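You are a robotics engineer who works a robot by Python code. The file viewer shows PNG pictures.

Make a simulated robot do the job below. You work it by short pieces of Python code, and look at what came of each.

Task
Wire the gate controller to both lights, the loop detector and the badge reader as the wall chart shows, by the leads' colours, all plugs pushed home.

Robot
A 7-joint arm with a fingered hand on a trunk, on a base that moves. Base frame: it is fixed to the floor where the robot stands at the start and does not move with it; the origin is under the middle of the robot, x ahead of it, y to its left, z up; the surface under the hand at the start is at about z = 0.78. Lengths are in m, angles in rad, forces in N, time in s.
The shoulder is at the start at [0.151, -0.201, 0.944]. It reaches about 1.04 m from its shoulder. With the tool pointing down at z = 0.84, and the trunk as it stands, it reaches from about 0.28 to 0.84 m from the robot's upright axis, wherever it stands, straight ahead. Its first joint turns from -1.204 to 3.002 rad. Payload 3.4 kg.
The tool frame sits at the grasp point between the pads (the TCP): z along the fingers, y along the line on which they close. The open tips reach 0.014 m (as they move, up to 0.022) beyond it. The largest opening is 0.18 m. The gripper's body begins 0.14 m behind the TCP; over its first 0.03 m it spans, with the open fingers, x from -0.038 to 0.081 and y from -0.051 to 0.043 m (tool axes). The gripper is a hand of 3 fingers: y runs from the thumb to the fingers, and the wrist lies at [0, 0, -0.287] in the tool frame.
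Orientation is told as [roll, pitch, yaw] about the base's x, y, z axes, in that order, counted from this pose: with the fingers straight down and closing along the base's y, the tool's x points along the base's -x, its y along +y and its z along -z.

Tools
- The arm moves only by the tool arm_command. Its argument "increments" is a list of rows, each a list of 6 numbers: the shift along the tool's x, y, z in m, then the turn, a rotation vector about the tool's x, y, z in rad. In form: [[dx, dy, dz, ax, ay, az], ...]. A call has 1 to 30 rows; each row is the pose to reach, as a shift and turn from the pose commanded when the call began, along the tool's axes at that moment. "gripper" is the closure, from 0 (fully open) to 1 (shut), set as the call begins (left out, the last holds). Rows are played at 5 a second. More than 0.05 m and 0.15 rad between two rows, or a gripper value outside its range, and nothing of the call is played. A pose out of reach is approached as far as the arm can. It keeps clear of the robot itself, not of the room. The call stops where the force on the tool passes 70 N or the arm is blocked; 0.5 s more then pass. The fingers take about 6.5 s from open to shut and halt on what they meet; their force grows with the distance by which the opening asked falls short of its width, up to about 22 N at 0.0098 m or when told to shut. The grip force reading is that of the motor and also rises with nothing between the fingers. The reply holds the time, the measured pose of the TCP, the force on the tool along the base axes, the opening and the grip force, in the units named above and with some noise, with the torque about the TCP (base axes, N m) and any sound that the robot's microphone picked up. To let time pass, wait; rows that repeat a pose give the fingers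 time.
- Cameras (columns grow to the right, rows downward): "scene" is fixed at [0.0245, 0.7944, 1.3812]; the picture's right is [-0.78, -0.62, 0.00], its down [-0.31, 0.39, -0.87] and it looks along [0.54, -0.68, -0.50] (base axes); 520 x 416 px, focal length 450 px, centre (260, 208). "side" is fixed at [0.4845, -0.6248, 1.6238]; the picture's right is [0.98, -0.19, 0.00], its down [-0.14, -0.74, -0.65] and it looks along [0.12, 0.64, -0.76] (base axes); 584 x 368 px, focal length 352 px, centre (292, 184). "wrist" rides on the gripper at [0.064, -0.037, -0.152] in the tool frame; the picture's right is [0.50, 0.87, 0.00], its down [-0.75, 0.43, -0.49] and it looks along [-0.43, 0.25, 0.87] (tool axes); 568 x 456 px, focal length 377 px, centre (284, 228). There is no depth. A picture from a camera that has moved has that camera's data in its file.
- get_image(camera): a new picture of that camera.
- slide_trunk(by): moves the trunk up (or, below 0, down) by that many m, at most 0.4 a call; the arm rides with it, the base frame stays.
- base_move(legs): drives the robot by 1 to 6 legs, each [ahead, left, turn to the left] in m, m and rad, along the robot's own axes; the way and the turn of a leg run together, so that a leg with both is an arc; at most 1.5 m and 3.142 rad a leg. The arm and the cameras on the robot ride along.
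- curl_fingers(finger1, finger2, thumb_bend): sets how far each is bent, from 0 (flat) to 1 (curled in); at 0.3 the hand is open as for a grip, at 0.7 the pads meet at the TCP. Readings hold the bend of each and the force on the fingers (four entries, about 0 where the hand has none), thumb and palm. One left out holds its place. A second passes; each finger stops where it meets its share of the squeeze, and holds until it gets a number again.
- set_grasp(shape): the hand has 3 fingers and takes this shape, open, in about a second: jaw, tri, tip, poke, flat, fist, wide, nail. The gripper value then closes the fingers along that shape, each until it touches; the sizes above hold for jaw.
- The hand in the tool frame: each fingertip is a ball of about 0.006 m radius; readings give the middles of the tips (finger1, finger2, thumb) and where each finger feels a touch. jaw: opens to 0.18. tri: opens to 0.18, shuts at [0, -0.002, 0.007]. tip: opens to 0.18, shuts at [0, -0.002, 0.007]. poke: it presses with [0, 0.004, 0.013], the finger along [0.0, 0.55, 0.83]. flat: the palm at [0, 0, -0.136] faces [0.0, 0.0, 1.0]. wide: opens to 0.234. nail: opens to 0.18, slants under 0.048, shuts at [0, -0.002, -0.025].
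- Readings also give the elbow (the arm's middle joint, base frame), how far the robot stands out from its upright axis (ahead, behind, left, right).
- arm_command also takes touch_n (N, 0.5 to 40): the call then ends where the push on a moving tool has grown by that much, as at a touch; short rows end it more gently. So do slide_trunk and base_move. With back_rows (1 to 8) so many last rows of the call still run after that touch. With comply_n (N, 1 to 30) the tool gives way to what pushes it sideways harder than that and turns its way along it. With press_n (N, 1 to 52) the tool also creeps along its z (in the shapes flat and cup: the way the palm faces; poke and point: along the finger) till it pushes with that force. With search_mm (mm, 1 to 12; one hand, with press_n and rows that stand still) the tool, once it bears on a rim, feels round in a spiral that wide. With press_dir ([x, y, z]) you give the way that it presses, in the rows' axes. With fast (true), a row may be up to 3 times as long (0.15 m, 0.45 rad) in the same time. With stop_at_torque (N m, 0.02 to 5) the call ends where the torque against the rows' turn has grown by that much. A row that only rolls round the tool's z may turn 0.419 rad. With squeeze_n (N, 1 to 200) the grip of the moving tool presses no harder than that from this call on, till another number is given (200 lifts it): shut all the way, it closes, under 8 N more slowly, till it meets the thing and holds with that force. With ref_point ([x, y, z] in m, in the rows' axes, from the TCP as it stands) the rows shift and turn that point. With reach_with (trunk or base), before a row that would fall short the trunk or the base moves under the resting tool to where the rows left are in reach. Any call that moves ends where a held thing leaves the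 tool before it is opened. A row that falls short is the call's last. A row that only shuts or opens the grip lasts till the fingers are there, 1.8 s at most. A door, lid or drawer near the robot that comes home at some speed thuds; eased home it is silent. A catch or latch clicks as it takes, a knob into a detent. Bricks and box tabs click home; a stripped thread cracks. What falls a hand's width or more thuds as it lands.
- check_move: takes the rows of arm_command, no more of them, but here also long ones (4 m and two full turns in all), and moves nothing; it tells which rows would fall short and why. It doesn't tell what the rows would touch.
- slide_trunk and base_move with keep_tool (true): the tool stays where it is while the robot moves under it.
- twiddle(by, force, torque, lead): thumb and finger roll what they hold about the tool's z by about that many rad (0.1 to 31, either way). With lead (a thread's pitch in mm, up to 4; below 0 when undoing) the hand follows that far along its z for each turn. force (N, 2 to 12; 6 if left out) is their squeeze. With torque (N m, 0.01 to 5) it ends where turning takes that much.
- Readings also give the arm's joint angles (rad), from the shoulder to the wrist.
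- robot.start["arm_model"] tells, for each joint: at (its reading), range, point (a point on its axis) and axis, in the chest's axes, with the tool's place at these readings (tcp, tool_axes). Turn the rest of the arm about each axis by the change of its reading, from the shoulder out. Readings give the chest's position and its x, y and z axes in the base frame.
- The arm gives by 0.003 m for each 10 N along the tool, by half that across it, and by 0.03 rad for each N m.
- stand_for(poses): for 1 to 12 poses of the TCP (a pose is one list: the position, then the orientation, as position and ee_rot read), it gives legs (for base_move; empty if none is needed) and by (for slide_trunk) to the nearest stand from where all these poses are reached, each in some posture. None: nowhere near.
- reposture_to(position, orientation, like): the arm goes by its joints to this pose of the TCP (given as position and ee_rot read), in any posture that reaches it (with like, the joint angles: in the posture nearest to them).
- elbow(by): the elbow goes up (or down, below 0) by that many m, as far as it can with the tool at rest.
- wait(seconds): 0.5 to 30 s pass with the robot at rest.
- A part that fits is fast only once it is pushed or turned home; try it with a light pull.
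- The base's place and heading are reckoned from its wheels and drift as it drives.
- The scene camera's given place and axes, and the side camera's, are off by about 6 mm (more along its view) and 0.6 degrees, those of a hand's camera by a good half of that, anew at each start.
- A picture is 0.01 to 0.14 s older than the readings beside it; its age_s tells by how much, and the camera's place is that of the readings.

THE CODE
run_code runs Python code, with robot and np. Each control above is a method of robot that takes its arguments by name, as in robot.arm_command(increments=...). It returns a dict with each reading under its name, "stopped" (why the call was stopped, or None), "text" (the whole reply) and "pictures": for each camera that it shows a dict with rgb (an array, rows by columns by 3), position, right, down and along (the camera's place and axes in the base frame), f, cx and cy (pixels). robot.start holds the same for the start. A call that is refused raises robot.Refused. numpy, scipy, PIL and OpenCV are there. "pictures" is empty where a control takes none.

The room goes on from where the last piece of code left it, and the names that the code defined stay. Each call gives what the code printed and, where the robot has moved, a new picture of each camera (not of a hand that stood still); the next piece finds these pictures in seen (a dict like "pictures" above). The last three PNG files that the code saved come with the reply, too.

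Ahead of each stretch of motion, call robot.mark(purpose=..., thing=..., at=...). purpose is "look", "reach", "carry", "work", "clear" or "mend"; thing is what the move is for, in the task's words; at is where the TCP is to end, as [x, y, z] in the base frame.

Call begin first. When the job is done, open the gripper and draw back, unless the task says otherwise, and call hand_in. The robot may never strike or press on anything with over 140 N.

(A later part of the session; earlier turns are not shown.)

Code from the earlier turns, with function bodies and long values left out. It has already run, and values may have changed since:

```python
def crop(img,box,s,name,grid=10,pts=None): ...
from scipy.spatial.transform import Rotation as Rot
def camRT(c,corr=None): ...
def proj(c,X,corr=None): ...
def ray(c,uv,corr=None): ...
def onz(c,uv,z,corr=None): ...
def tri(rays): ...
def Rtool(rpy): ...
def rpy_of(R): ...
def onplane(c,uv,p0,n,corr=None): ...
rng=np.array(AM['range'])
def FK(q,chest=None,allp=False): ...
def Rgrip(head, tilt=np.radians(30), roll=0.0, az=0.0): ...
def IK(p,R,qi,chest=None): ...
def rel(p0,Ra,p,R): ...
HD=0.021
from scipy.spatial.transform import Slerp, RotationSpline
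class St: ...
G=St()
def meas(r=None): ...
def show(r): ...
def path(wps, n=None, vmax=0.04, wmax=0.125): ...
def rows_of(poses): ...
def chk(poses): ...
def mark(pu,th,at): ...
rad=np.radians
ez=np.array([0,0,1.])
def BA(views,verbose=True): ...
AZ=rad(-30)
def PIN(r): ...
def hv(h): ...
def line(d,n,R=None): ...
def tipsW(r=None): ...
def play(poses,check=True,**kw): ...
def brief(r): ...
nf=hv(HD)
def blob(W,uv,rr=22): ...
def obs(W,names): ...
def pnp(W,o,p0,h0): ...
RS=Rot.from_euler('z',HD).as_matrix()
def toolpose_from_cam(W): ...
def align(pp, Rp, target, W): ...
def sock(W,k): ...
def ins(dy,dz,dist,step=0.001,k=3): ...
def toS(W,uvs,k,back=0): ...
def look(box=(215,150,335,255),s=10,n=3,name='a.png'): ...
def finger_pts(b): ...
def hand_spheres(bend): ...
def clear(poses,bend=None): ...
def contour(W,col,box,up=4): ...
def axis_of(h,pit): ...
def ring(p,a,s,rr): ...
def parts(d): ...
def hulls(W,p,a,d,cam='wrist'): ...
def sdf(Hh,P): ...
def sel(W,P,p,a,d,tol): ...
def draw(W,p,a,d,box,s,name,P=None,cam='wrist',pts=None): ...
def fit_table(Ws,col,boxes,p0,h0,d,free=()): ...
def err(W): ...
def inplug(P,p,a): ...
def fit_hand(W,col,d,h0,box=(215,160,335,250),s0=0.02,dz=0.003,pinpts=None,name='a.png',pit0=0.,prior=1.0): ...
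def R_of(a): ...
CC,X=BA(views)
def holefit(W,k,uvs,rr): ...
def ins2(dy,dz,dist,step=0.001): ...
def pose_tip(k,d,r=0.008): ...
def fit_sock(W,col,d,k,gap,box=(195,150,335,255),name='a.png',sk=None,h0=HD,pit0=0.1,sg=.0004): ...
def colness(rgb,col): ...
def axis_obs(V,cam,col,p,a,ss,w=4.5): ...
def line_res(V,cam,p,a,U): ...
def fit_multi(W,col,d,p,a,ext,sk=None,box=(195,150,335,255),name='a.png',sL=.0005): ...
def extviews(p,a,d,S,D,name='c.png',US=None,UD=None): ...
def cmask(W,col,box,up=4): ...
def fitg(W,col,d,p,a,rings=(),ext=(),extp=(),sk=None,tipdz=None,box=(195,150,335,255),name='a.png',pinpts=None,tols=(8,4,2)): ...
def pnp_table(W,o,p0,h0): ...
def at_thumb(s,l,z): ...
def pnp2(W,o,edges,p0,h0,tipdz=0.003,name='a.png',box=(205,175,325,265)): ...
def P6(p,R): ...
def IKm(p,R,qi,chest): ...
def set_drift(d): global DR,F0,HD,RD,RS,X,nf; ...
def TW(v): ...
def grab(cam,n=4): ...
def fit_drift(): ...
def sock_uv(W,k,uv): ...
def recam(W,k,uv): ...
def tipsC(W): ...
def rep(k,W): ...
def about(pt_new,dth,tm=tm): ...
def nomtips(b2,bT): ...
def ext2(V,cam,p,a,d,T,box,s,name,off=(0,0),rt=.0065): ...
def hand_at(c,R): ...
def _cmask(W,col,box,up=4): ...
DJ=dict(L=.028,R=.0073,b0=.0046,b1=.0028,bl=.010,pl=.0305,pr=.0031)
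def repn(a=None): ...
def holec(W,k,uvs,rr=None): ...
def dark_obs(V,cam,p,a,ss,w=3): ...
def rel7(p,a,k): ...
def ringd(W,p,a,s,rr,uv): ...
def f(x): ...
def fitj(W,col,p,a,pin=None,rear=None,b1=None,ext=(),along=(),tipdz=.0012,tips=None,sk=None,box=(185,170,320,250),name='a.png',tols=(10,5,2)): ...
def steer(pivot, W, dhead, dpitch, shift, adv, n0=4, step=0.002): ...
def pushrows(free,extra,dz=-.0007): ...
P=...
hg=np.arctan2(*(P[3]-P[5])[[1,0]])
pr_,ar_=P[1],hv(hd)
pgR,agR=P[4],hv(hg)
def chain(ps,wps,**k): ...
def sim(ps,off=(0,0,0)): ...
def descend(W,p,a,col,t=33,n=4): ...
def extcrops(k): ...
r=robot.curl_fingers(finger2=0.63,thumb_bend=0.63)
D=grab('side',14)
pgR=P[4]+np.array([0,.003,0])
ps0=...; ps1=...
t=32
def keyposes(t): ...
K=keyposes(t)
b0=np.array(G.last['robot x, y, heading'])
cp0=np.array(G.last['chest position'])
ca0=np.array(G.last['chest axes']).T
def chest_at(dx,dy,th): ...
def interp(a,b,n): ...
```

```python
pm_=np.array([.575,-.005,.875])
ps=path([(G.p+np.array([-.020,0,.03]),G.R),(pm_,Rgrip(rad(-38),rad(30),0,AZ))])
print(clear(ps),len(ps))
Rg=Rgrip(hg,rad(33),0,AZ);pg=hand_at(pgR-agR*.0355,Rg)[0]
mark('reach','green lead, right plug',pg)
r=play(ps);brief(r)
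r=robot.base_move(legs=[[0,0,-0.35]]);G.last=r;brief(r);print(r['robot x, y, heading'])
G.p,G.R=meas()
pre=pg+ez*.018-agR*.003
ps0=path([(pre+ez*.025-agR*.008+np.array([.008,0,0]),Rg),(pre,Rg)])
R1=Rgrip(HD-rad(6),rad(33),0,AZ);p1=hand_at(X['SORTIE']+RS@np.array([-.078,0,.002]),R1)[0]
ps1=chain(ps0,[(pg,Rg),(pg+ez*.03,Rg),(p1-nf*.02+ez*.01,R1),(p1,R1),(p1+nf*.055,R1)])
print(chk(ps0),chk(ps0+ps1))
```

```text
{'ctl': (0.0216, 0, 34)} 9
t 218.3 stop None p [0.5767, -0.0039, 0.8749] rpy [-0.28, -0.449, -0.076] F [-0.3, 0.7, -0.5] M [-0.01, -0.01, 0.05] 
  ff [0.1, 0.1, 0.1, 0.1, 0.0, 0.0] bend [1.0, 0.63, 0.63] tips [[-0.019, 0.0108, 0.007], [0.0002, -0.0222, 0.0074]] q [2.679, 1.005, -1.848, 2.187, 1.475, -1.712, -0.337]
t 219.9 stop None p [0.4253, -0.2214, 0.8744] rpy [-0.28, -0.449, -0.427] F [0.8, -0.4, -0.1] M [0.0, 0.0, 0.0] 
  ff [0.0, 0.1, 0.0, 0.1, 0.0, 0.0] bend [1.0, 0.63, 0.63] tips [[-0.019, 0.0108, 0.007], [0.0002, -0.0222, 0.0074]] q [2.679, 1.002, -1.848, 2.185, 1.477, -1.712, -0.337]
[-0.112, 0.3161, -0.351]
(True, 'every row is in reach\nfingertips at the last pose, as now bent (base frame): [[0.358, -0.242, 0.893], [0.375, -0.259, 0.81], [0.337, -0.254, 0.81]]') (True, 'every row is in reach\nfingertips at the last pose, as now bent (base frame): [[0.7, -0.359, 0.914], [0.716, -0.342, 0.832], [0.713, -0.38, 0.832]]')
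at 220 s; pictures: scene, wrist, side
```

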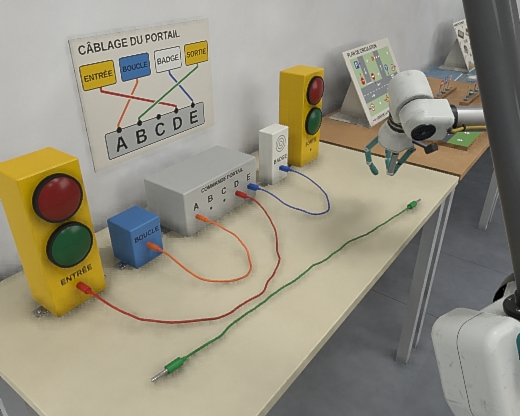

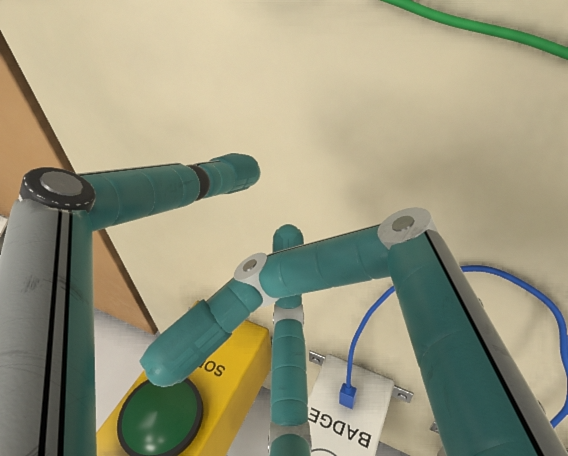

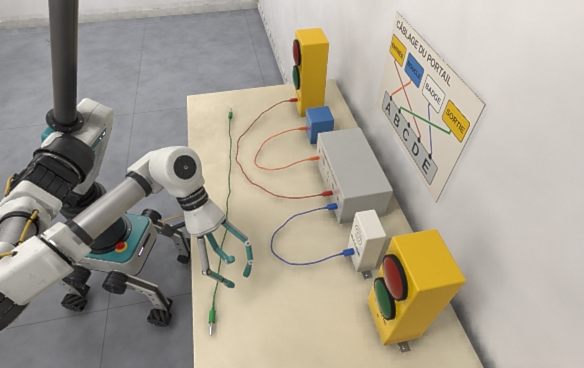

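```python
Wb=grab('wrist',4)
crop(Wb,(180,320,400,440),5,'c.png',pts=[proj(Wb,X[k],CC['wrist']) for k in ('SORTIE','BADGE')])
r=play(ps0);brief(r)
W=look(box=(190,120,370,270),s=6.5,n=5,name='a.png')
p6,a6,DJ2,Q=fit_table([W],'g',[(200,130,360,260)],pgR,hg,DJ)
draw(W,p6,a6,DJ2,(190,120,370,270),6.5,'a.png',Q);print(err(W),pgR)
```

```text
t 222.4 stop None p [0.3604, -0.2432, 0.8095] rpy [-0.315, -0.493, -1.101] F [0.1, 0.4, 0.2] M [0.02, 0.01, 0.01] 
  ff [0.0, 0.0, 0.0, 0.0, 0.1, 0.0] bend [1.0, 0.63, 0.63] tips [[-0.019, 0.0108, 0.007], [0.0002, -0.0222, 0.0074]] q [2.59, 0.941, -1.944, 2.19, 1.527, -1.929, 0.386]
[ 0.3541 -0.285 ] head -97.3377956714116 {} rms 0.31122384818070153
[-0.0023  0.0011  0.0008] [ 0.3519 -0.2875  0.7878]
at 222 s; pictures: scene, wrist, side, c.png, a.png
```

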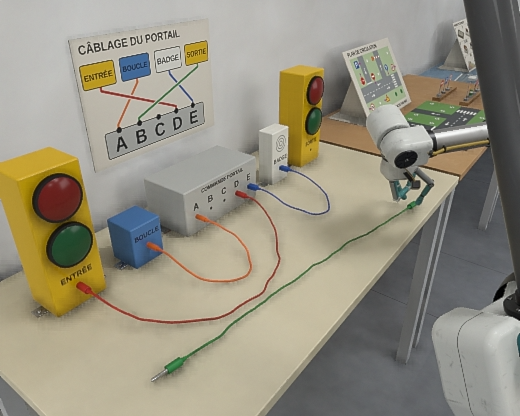

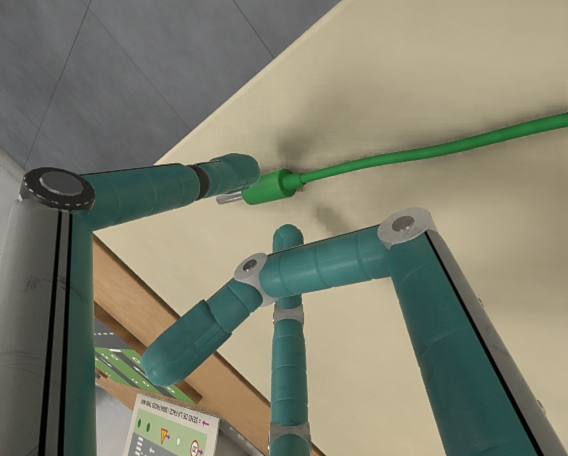

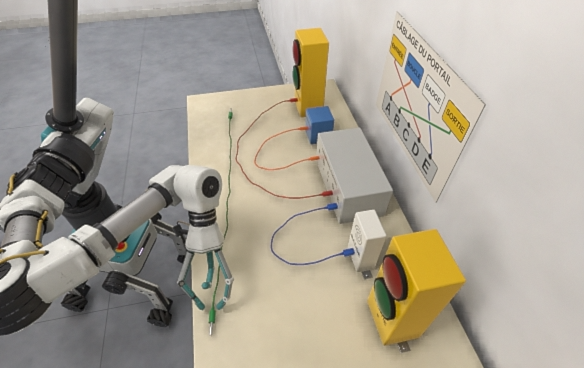

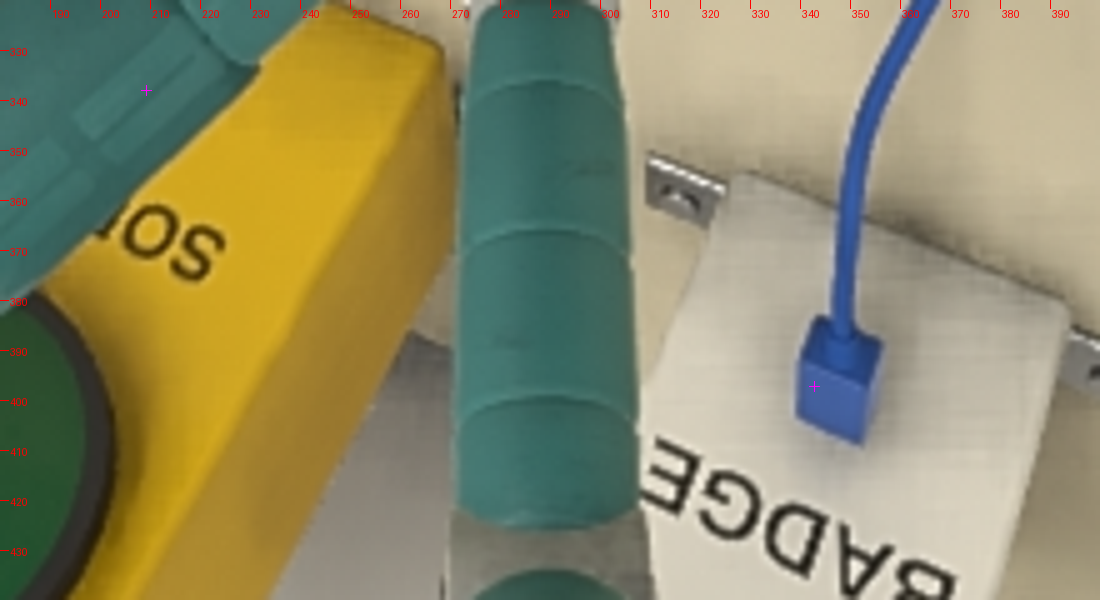

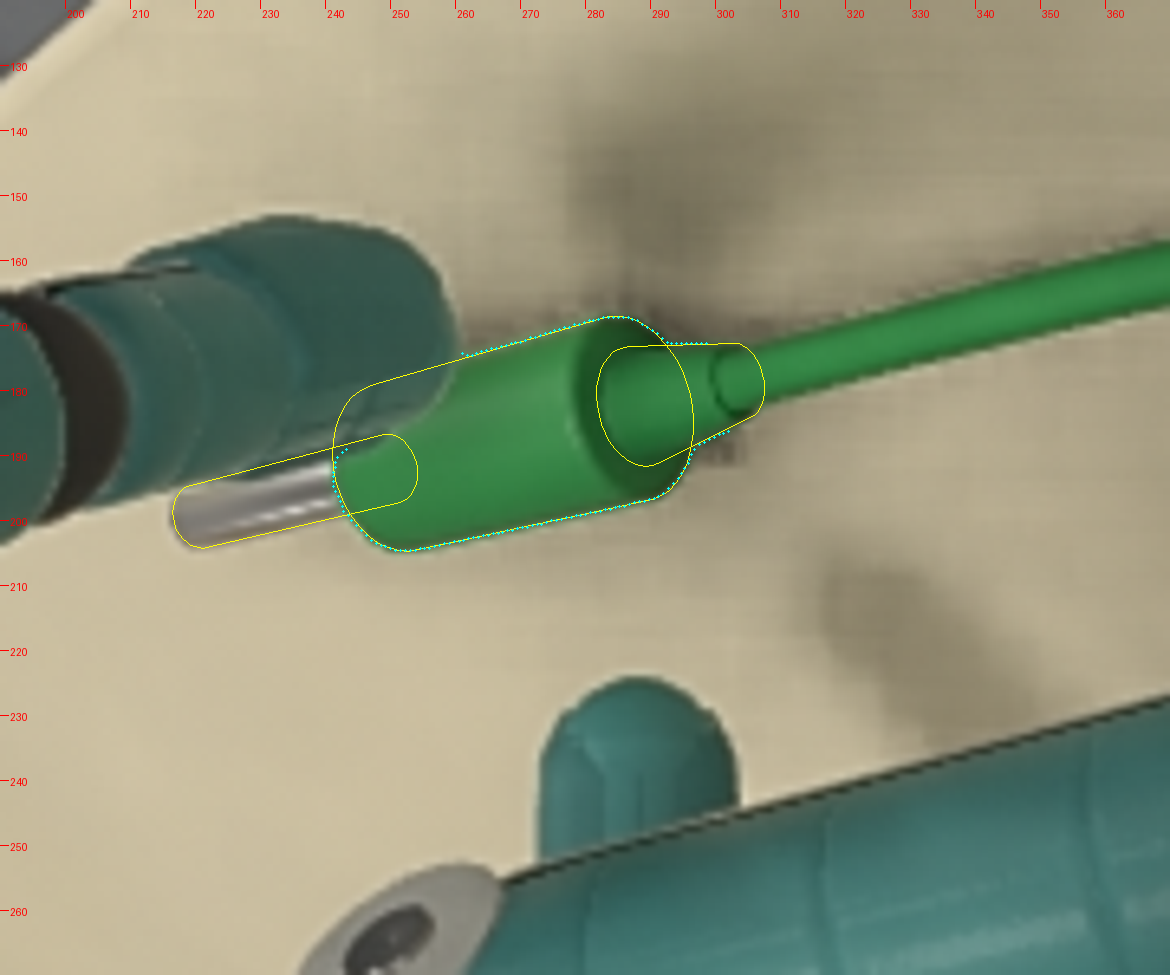

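```python
W,p6,a6=descend(W,p6+a6*.0007,a6,'g')
```

```text
[ 0.3571 -0.2419  0.7929] [-0.0005  0.0005 -0.0168]
t 223.8 stop None p [0.3577, -0.243, 0.7927] rpy [-0.314, -0.494, -1.097] F [0.7, 0.5, 0.7] M [-0.03, 0.01, 0.0] 
  ff [0.1, 0.1, 0.0, 0.0, 0.0, 0.0] bend [1.0, 0.63, 0.63] tips [[-0.019, 0.0108, 0.007], [0.0002, -0.0222, 0.0074]] q [2.588, 0.944, -1.979, 2.21, 1.508, -1.901, 0.403]
[ 0.3535 -0.2859] head -97.24635143084477 {} rms 0.2973198690893243
[[-0.0295  0.017   0.0054]
 [-0.0296 -0.0212  0.005 ]] closed [-0.0357 -0.0015  0.0014] 0.789023245960404 0.7888854540183491 b0 [273.6287 204.8079]
at 224 s; pictures: scene, wrist, side, a.png
```

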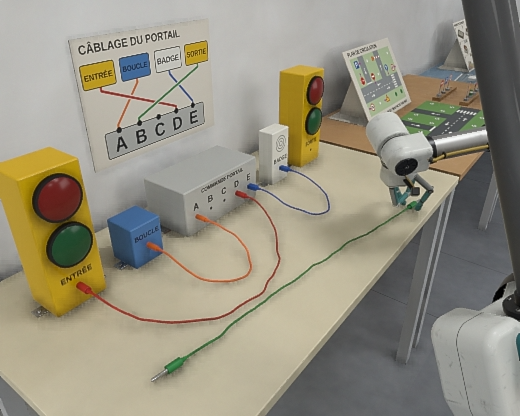

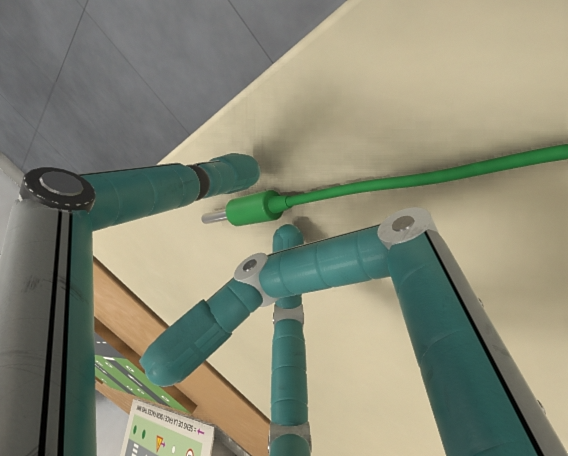

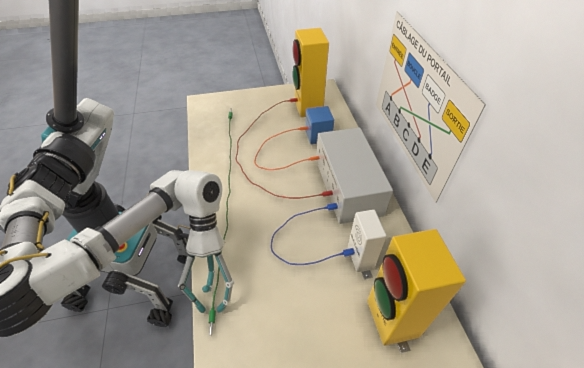

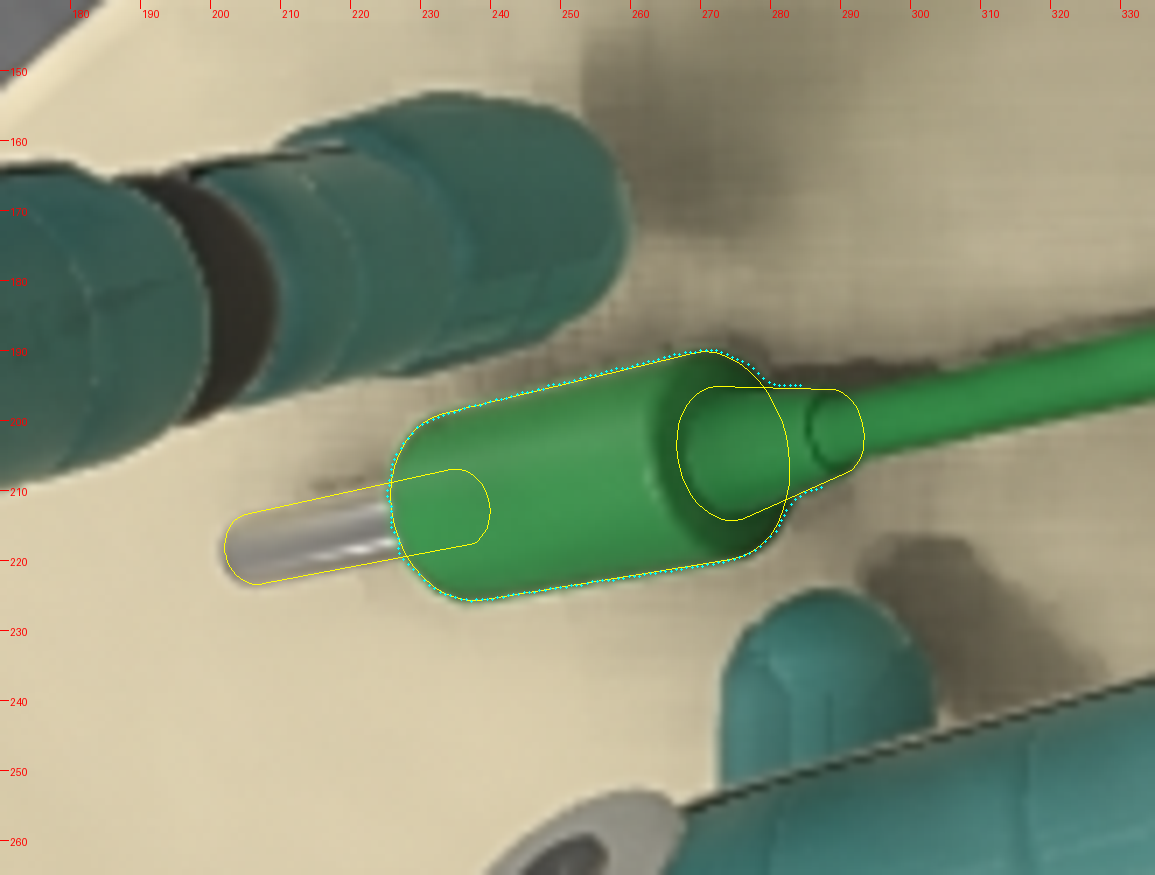

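```python
r=play(line(R_of(a6)@np.array([0,.0012,-.0009]),1))
r=robot.curl_fingers(finger2=0.71,thumb_bend=0.705);G.last=r;brief(r)
W=look(box=(170,140,335,265),s=7,n=5,name='a.png');repn(a6)
```

```text
t 225.5 stop None p [0.3589, -0.2425, 0.7933] rpy [-0.315, -0.495, -1.099] F [-0.5, -1.0, 3.2] M [0.0, 0.0, -0.01] 
  ff [0.0, 11.7, 0.0, 0.1, 9.1, 0.0] bend [1.0, 0.69, 0.7] tips [[-0.0061, 0.0068, 0.0066], [0.0002, -0.0072, 0.0088]] q [2.587, 0.942, -1.979, 2.206, 1.504, -1.901, 0.403]
   mean force : [0.06, -0.31, 1.3]
   touch : [None, [-0.0042, 0.0033, 0.0095], [-0.0027, -0.004, 0.0085]]
sep 0.015509029627929664 z [0.7888 0.7878] [array([ 1.7, -4. , -2.4]), array([0.6, 4.2, 0.8])]
at 226 s; pictures: scene, wrist, side, a.png
```

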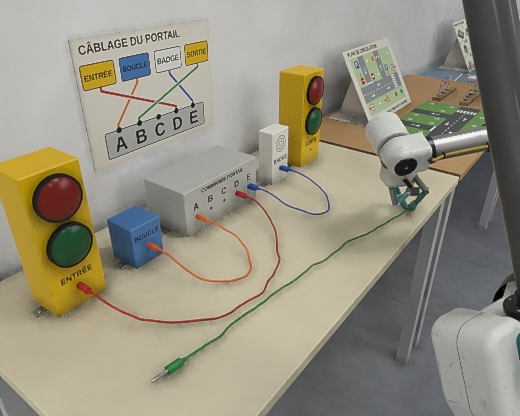

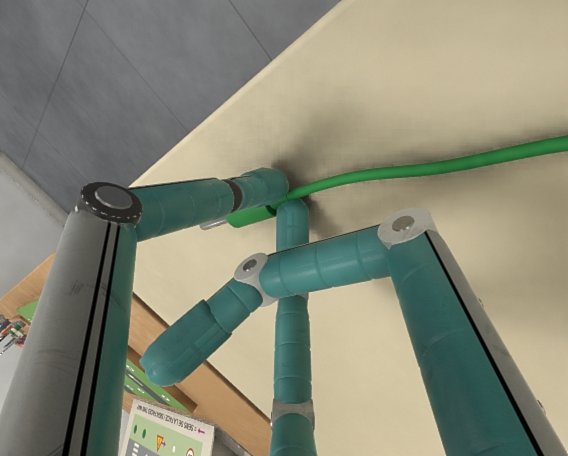

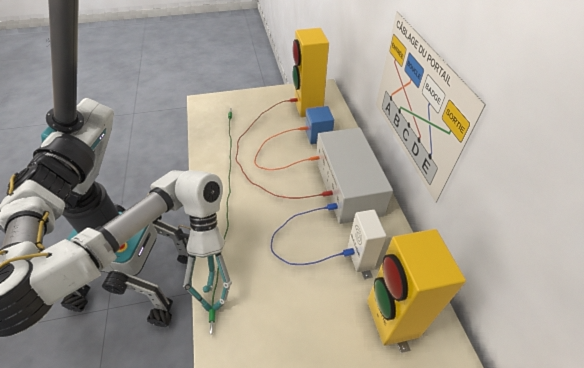

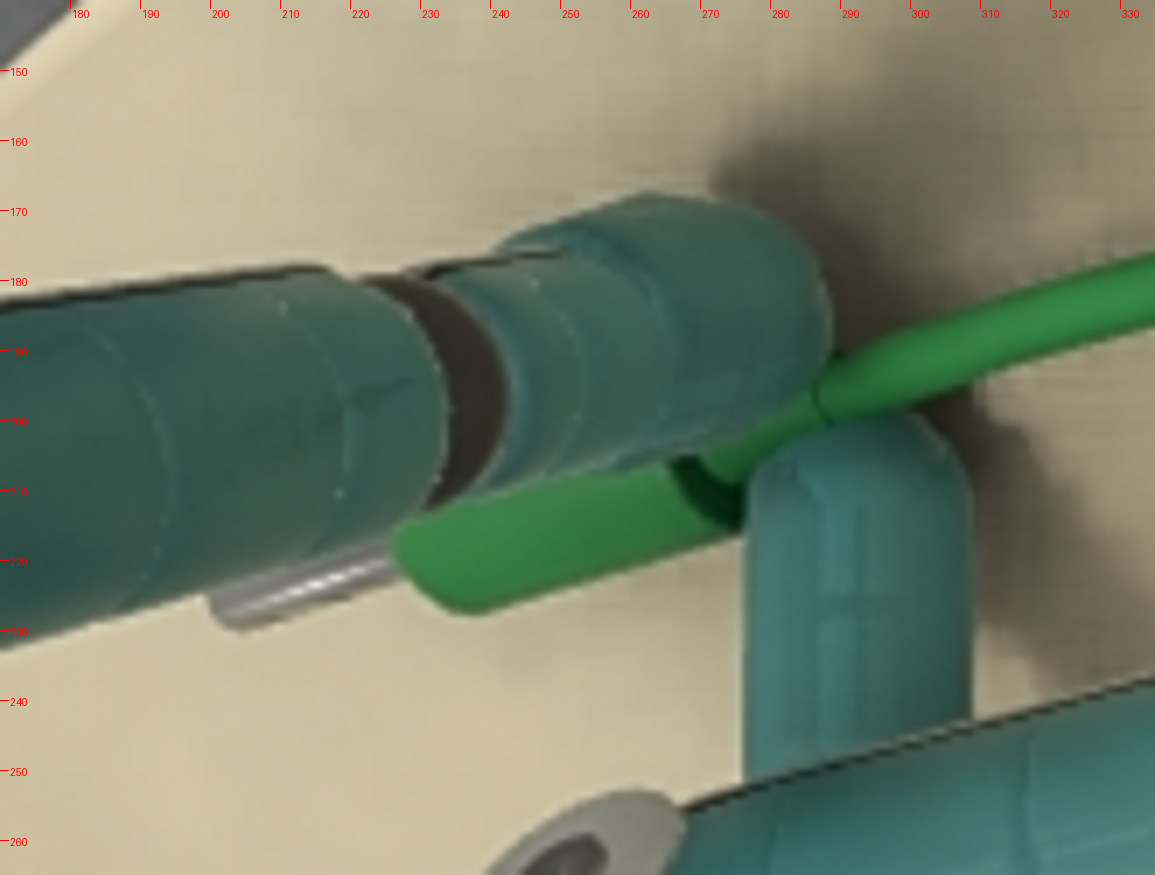

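```python
DRF=np.array([.003,.002,0])
R1=Rgrip(HD-rad(4),rad(33),0,AZ);p1=hand_at(X['SORTIE']+DRF+RS@np.array([-.080,0,.001]),R1)[0]
ps=path([(G.p+ez*.022+np.array([.002,-0.004,0]),G.R),(np.array([.45,-.35,.84]),None),(p1-nf*.03+ez*.003,R1),(p1,R1)],wmax=.11,vmax=.03)
print(len(ps),clear(ps))
mark('carry','green plug to the SORTIE light',p1)
r=play(ps);brief(r)
W=look(box=(175,170,320,260),s=8.5,n=10,name='a.png');repn()
S=grab('scene',10);D=grab('side',14);extcrops('SORTIE')
```

```text
20 {}
t 230.2 stop None p [0.6477, -0.3583, 0.8296] rpy [-0.318, -0.492, 0.555] F [-1.2, 0.4, -0.5] M [0.04, 0.02, 0.02] 
  ff [0.0, 9.0, 0.0, 0.0, 8.1, 0.0] bend [1.0, 0.69, 0.7] tips [[-0.005, 0.007, 0.0065], [0.0002, -0.0057, 0.0082]] q [2.395, 0.805, -1.819, 1.223, 1.73, -1.084, -1.99]
   touch : [None, [-0.0035, 0.004, 0.0086], [-0.0007, -0.0027, 0.0085]]
sep 0.013828231991111519 z [0.8246 0.8242] [array([ 1.1, -3.4, -1.6]), array([-0.2,  3.1, -0.7])]
scene [310.7485 149.4951]
side [377.7212 315.1238]
wrist [193.8504 226.098 ]
at 230 s; pictures: scene, wrist, side, a.png, b.png, c.png
```

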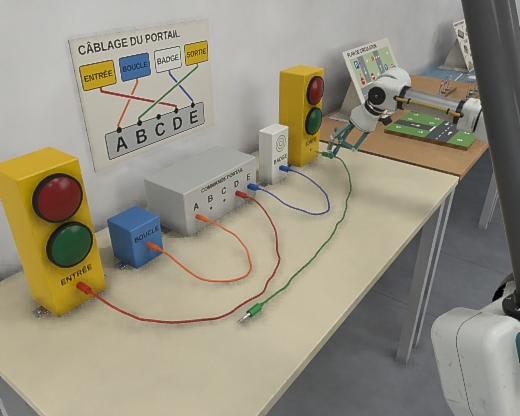

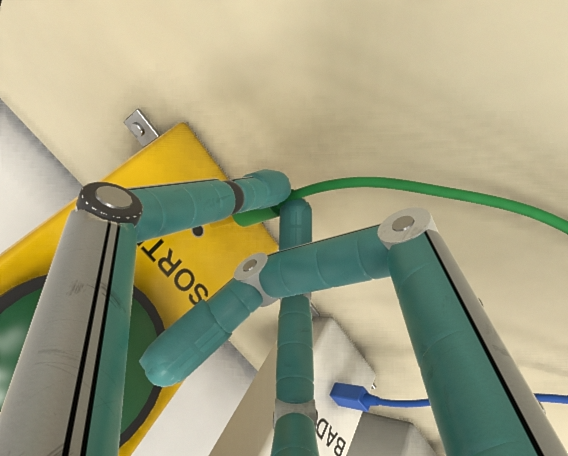

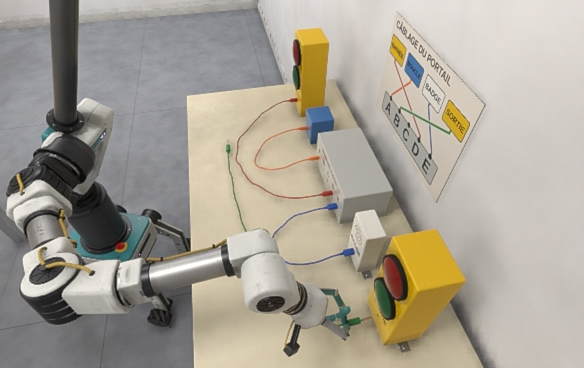

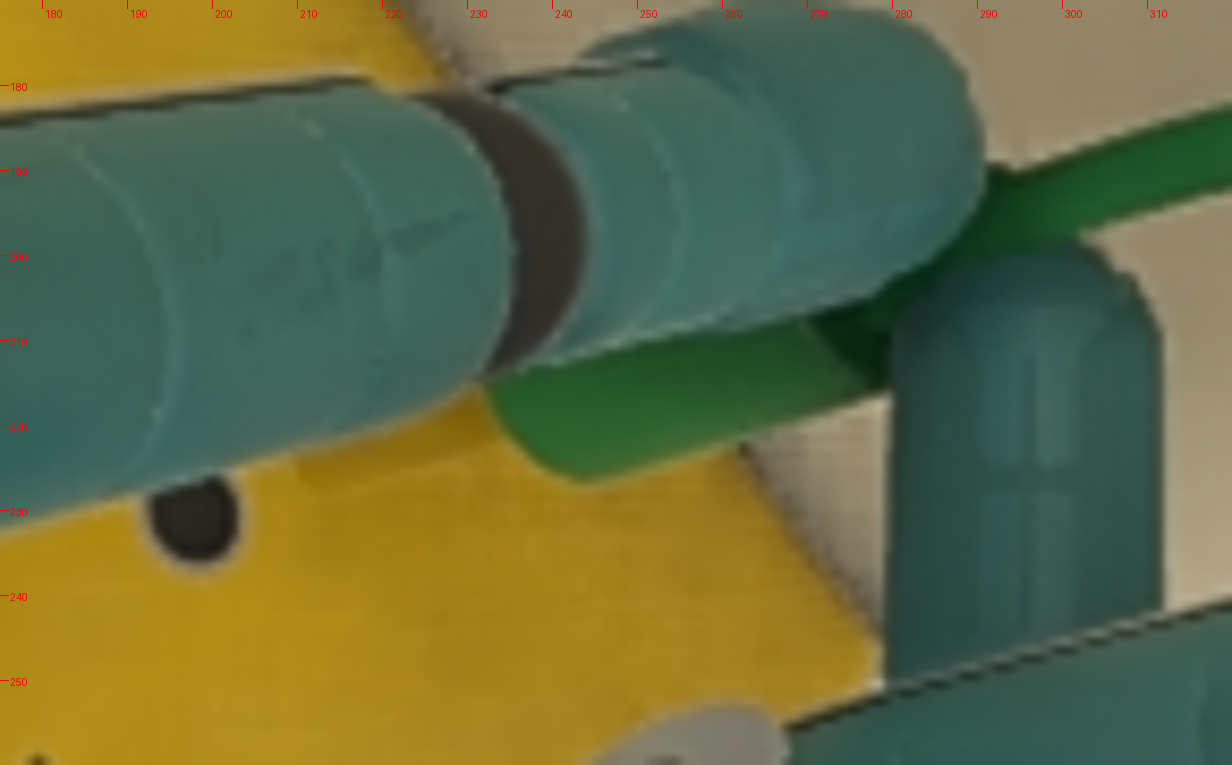

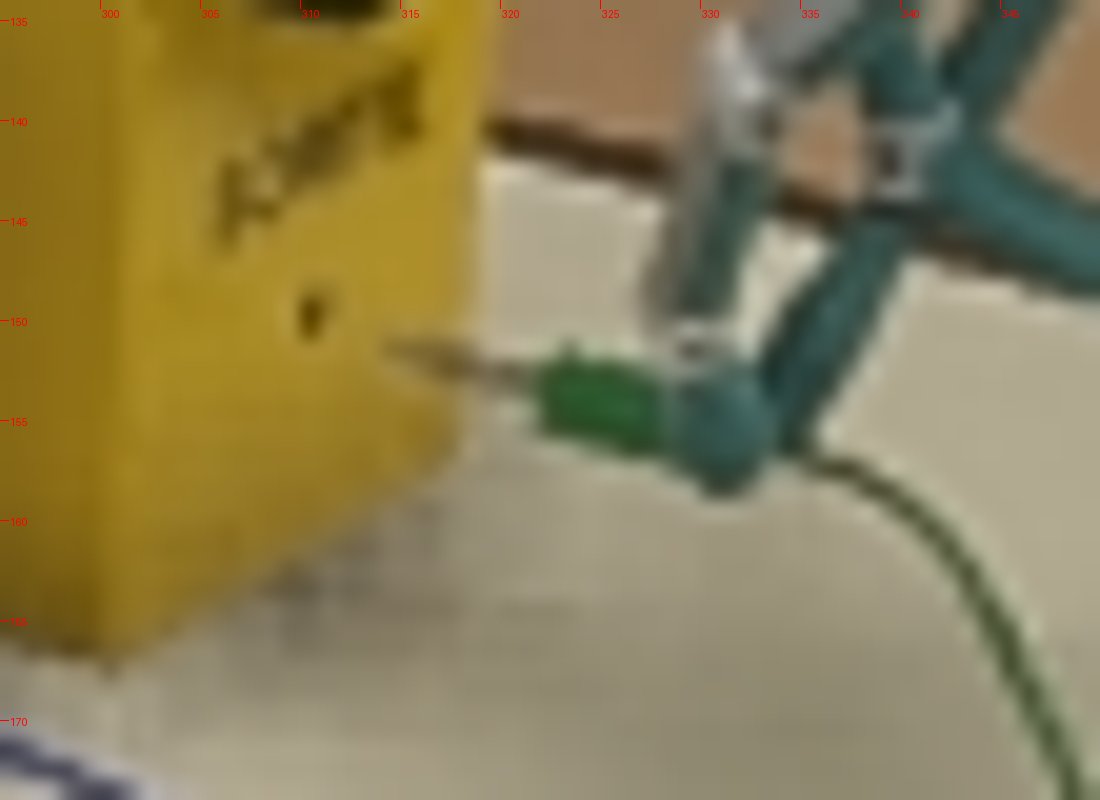

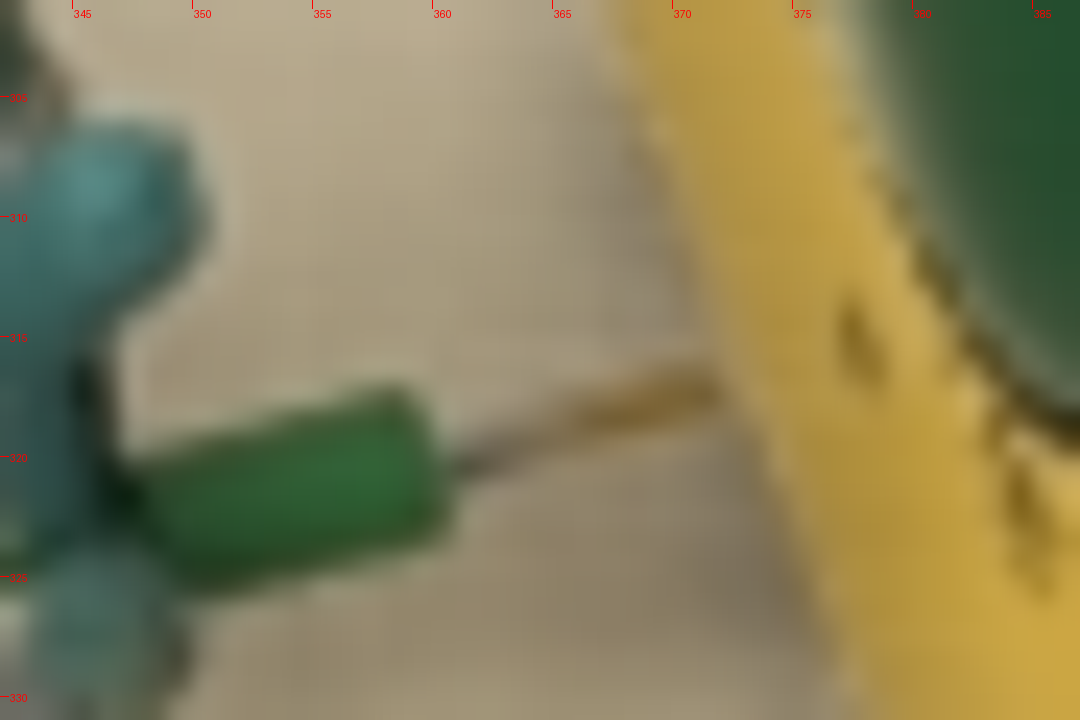

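```python
def recam2(W,k,uv,dz=.001):
    q=onz(W,uv,X[k][2]-dz,CC['wrist']);W2=dict(W);W2['position']=np.array(W['position'])+X[k]-q;print('shift',X[k]-q);return W2
W2=recam2(W,'SORTIE',(198.0,230.8))
p7=X['SORTIE']+RS@np.array([-.043,0,0]);a7=axis_of(HD,0)
UD=np.r_[[(370.5,317.3),(367.5,318.3)],dark_obs(D,'side',p7,a7,[-.005,-.012,-.019],w=5.5)]-[.2,.2];print(UD)
US=np.r_[[(316,151.7),(319,152.6)],dark_obs(S,'scene',p7,a7,[-.008,-.014],w=4)]+[.15,-.2];print(US)
pin=[(210,224),(211.5,226.7),(214.5,227.8),(220,226.3),(226,224.6),(232,222.5)]
p7,a7=fitj(W2,'g',p7,a7,pin=pin,rear=[(269.5,207.5),(272.5,212),(276.5,215)],ext=[(D,'side',UD),(S,'scene',US)],along=[(D,'side',DJ['pl'],(371.8,316.7)),(D,'side',0,(359.9,320))],tips=-.0355,tipdz=.0018)
rel7(p7,a7,'SORTIE');extviews(p7,a7,DJ,S,D,UD=UD,US=US)
```

```text
shift [-0.0015 -0.0044  0.001 ]
[[370.3    317.1   ]
 [367.3    318.1   ]
 [357.7833 320.5677]
 [354.864  321.3374]
 [351.951  322.1704]]
[[316.15   151.5   ]
 [319.15   152.4   ]
 [324.5298 153.873 ]
 [326.1882 154.3456]]
front [ 0.6883 -0.3609  0.8218] head,pitch [2.792  1.3416] sd [0.0004 0.0002 0.0003 0.0053 0.0047] res [ 0.1  0.3 -0.4 -0.2  0.5  0.1 -0.5  0.2  0.8  1.2  0.6  0.6  0.5  0.3 -0.2 -0.  -0.1 -0.1 -1.4  0.1  0.6  1.4 -0.9] 
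 tips [[-0.0372  0.0074  0.0034]
 [-0.036  -0.0063  0.003 ]]
tip [-0.015  -0.0009 -0.0024] front [-0.0426 -0.0017 -0.0031] boot [-0.0776 -0.0026 -0.0039] dhead 1.6217550009104624
at 230 s; pictures: a.png, c.png
```

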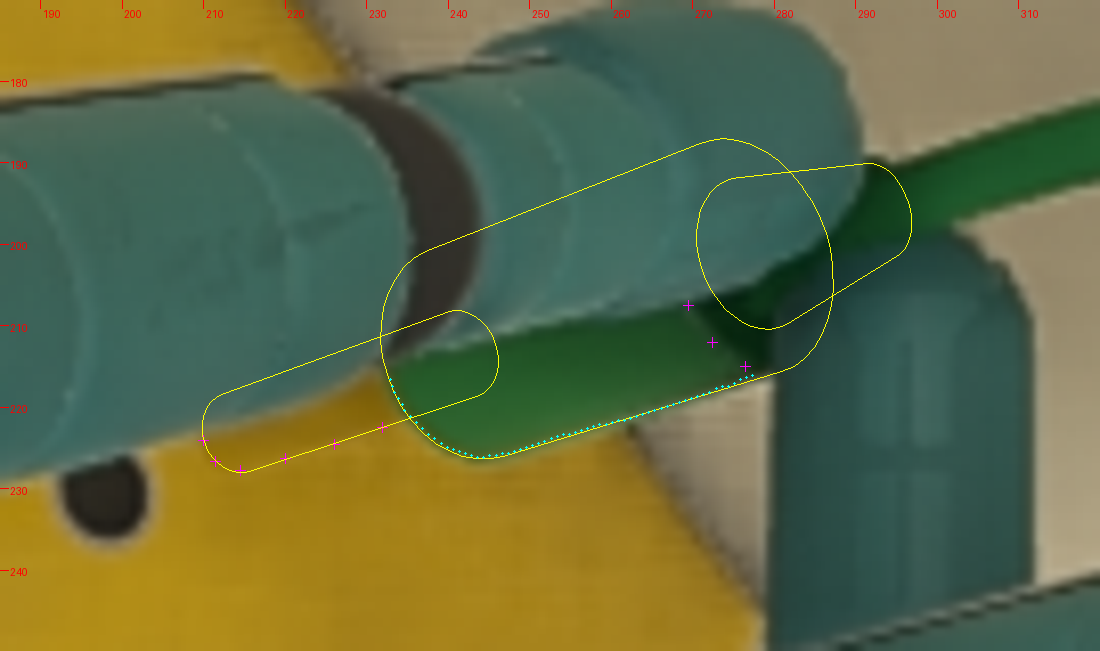

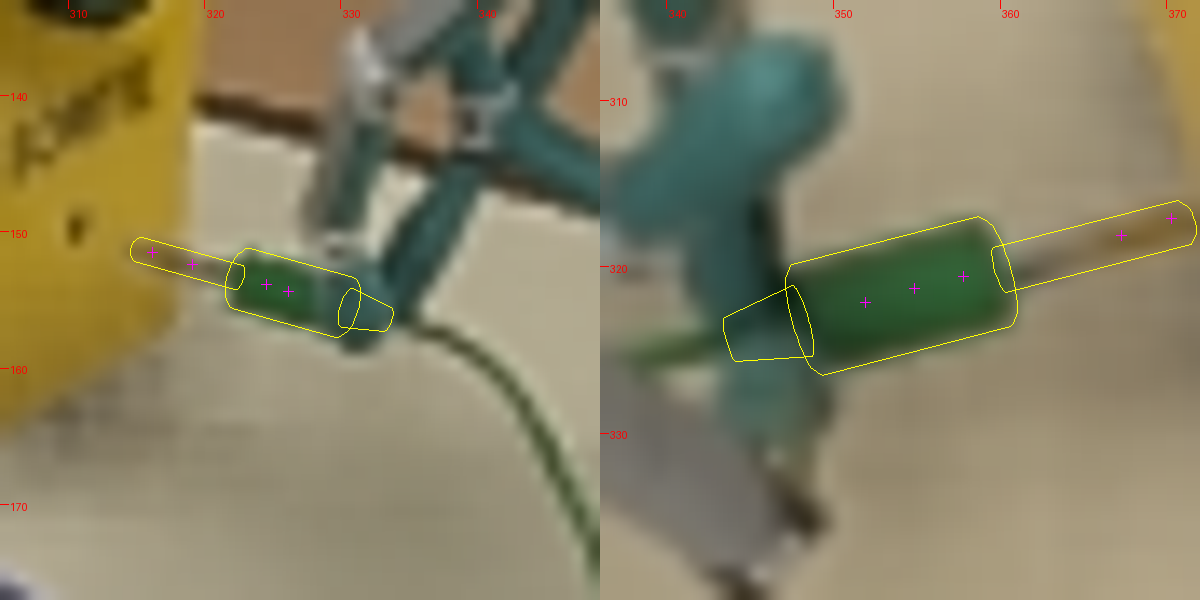

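```python
ps=steer(p7-a7*.035,W2,rad(-1.6),rad(-1.3),(.0024,0.0038),.022)
mark('work','green plug into the SORTIE light',ps[-1][0]+nf*.02)
r=play(ps,touch_n=3);brief(r)
W=look(box=(180,160,320,260),s=8.5,n=5,name='a.png');rep('SORTIE',W)
S=grab('scene',6);D=grab('side',6);extcrops('SORTIE')
```

```text
t 233.4 stop None p [0.671, -0.3556, 0.8345] rpy [-0.303, -0.474, 0.526] F [0.5, 0.5, -1.3] M [-0.01, -0.01, -0.05] 
  ff [0.1, 9.0, 0.0, 0.0, 9.0, 0.0] bend [1.0, 0.69, 0.7] tips [[-0.005, 0.007, 0.0065], [0.0002, -0.0057, 0.0082]] q [2.375, 0.709, -1.799, 1.091, 1.74, -1.124, -2.0]
   touch : [None, [-0.0028, 0.0037, 0.0091], [-0.0024, -0.0034, 0.0101]]
tips [[-0.0549  0.0121  0.0046]
 [-0.0537 -0.0017  0.0041]] [[-0.0552  0.012   0.003 ]
 [-0.054  -0.0017  0.0025]] sep 0.013828231991111483
 n 1 [ 0.0008 -0.0041 -0.0023] at [-0.0541  0.0081  0.0022]
 n 2 [ 0.0022  0.0031 -0.001 ] at [-0.0515  0.0014  0.0031]
scene [310.7485 149.4951]
side [377.7212 315.1238]
wrist [216.8138 214.2994]
at 233 s; pictures: scene, wrist, side, a.png, b.png, c.png
```

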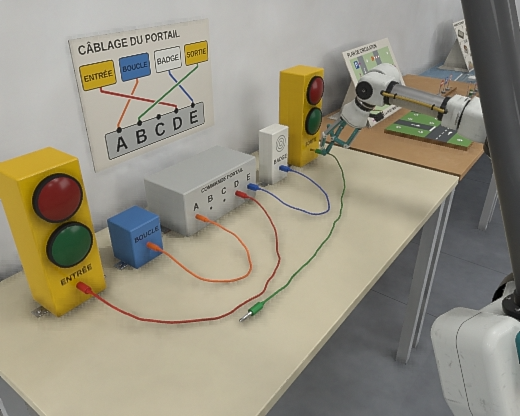

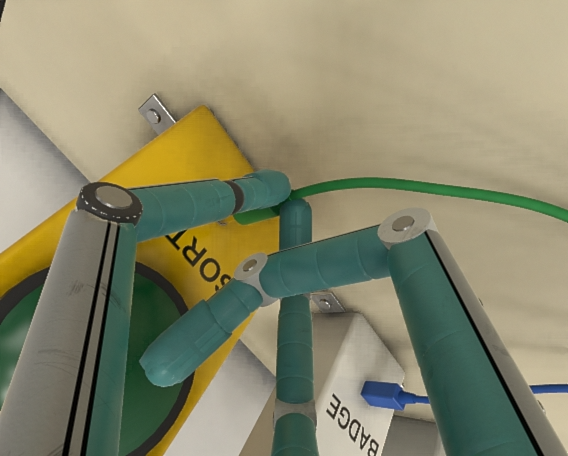

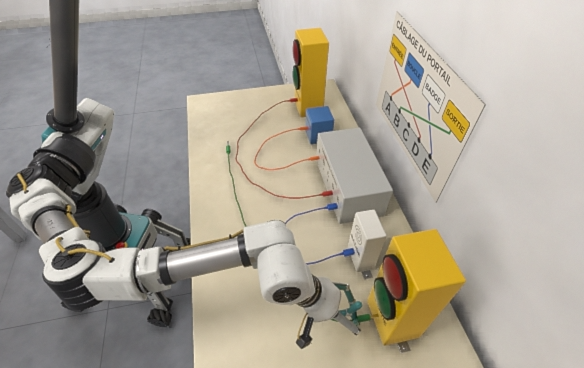

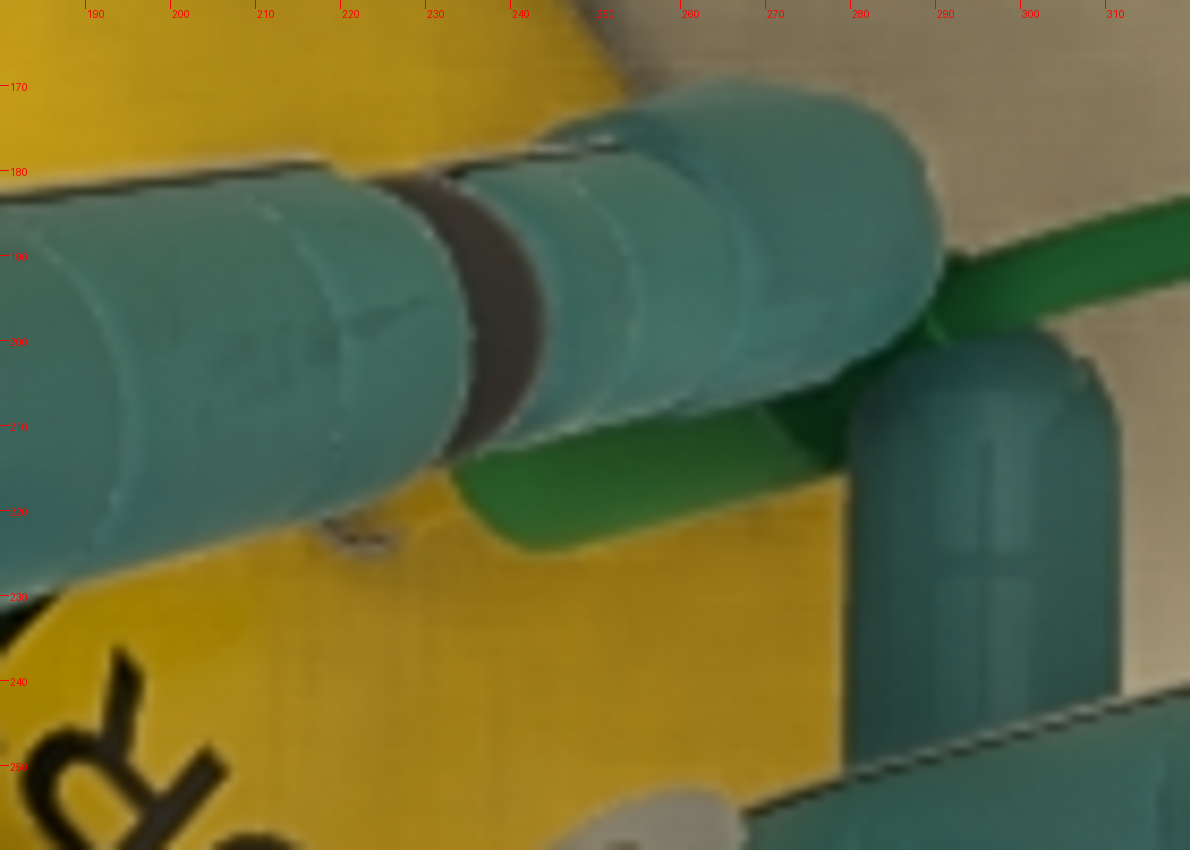

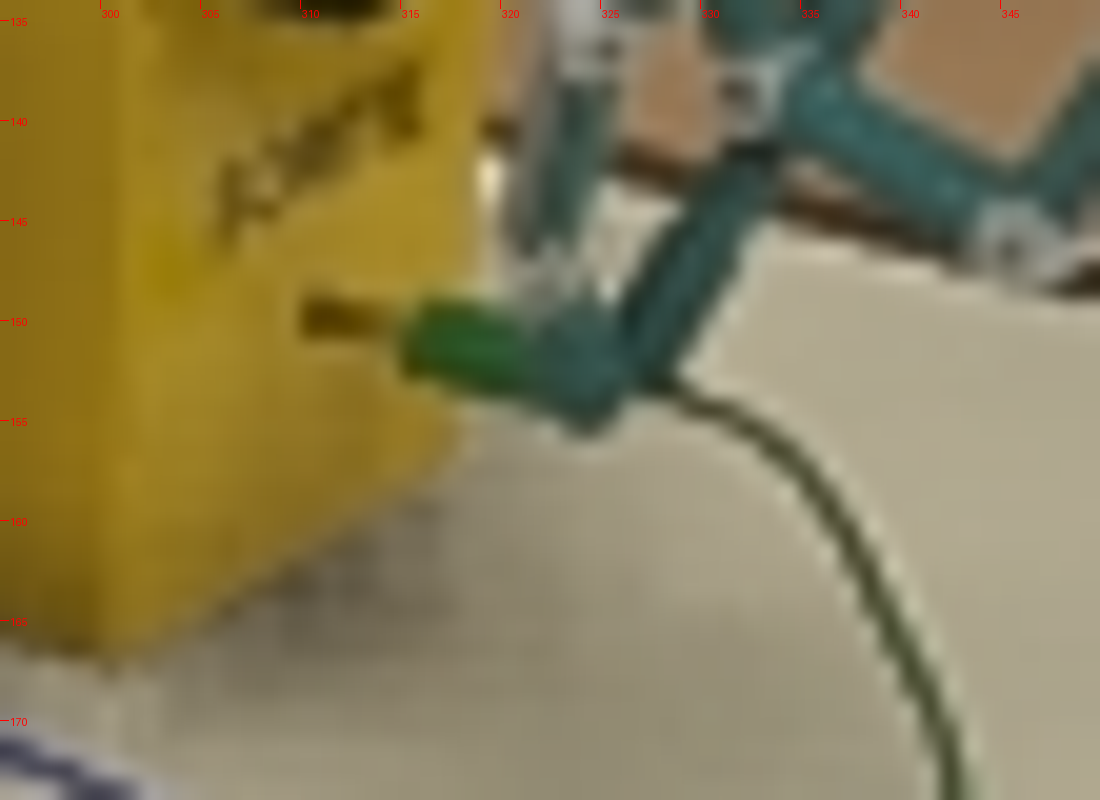

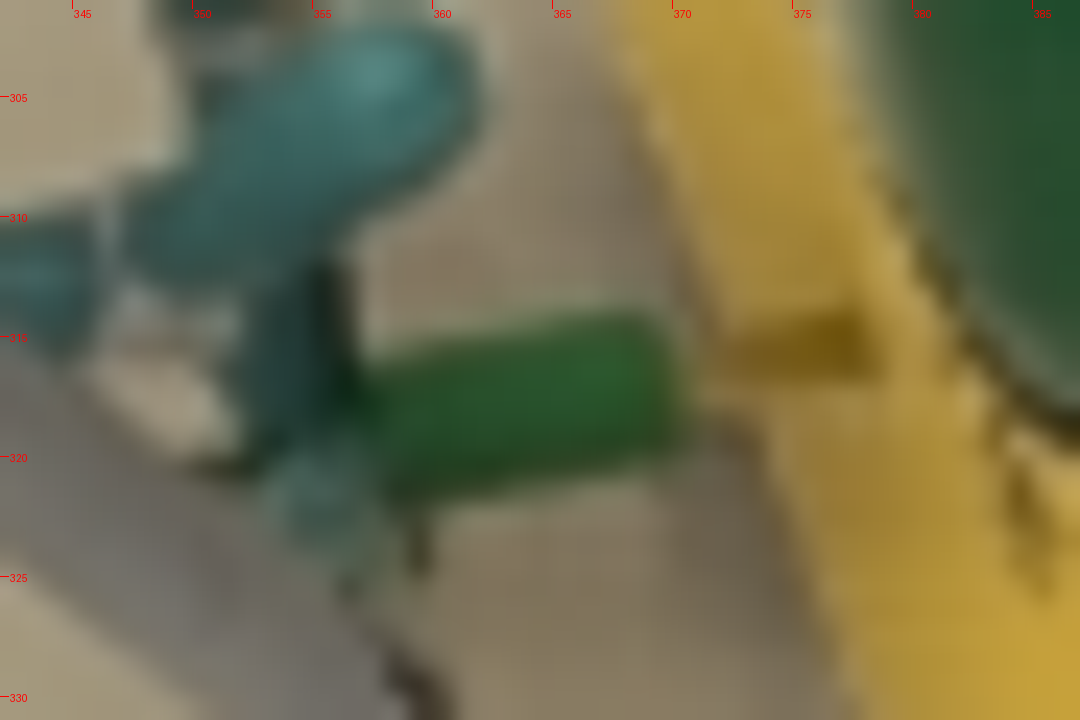

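```python
def pushrows(free,extra,dy=.0013,dz=-.0005):
    xs=np.r_[np.arange(.003,free,.003),np.arange(free+.0005,free+extra+1e-6,.0015)]
    return [(G.p+RS@np.r_[x,np.array([dy,dz])*np.clip((x-free)/.008,0,1)],G.R) for x in xs]
r=play(pushrows(.0105,.0172),touch_n=22);brief(r)
W=look(box=(180,160,320,260),s=8.5,n=5,name='a.png');rep('SORTIE',W)
S=grab('scene',6);D=grab('side',6);extcrops('SORTIE')
```

```text
t 236.9 stop None p [0.6928, -0.3571, 0.8344] rpy [-0.296, -0.469, 0.514] F [-11.3, -0.7, -0.3] M [-0.04, 0.06, -0.09] 
  ff [0.0, 13.0, 0.0, 0.0, 16.0, 0.0] bend [1.0, 0.7, 0.7] tips [[-0.0018, 0.0081, 0.0059], [-0.0003, -0.0057, 0.0072]] q [2.34, 0.609, -1.766, 0.92, 1.754, -1.152, -2.065]
   touch : [None, [-0.0021, 0.0048, 0.0108], [-0.0031, -0.0058, 0.0121]]
tips [[-0.0363  0.0098  0.0033]
 [-0.0321 -0.0034  0.0051]] [[-0.036   0.0094  0.0024]
 [-0.0319 -0.0038  0.0043]] sep 0.013942022808760559
 n 1 [ 0.0039 -0.0031 -0.0032] at [-0.0324  0.0067  0.0001]
 n 2 [ 0.0048  0.0008 -0.0029] at [-0.0274 -0.0025  0.0022]
scene [310.7485 149.4951]
side [377.7212 315.1238]
wrist [244.3146 208.7771]
at 237 s; pictures: scene, wrist, side, a.png, b.png, c.png
```

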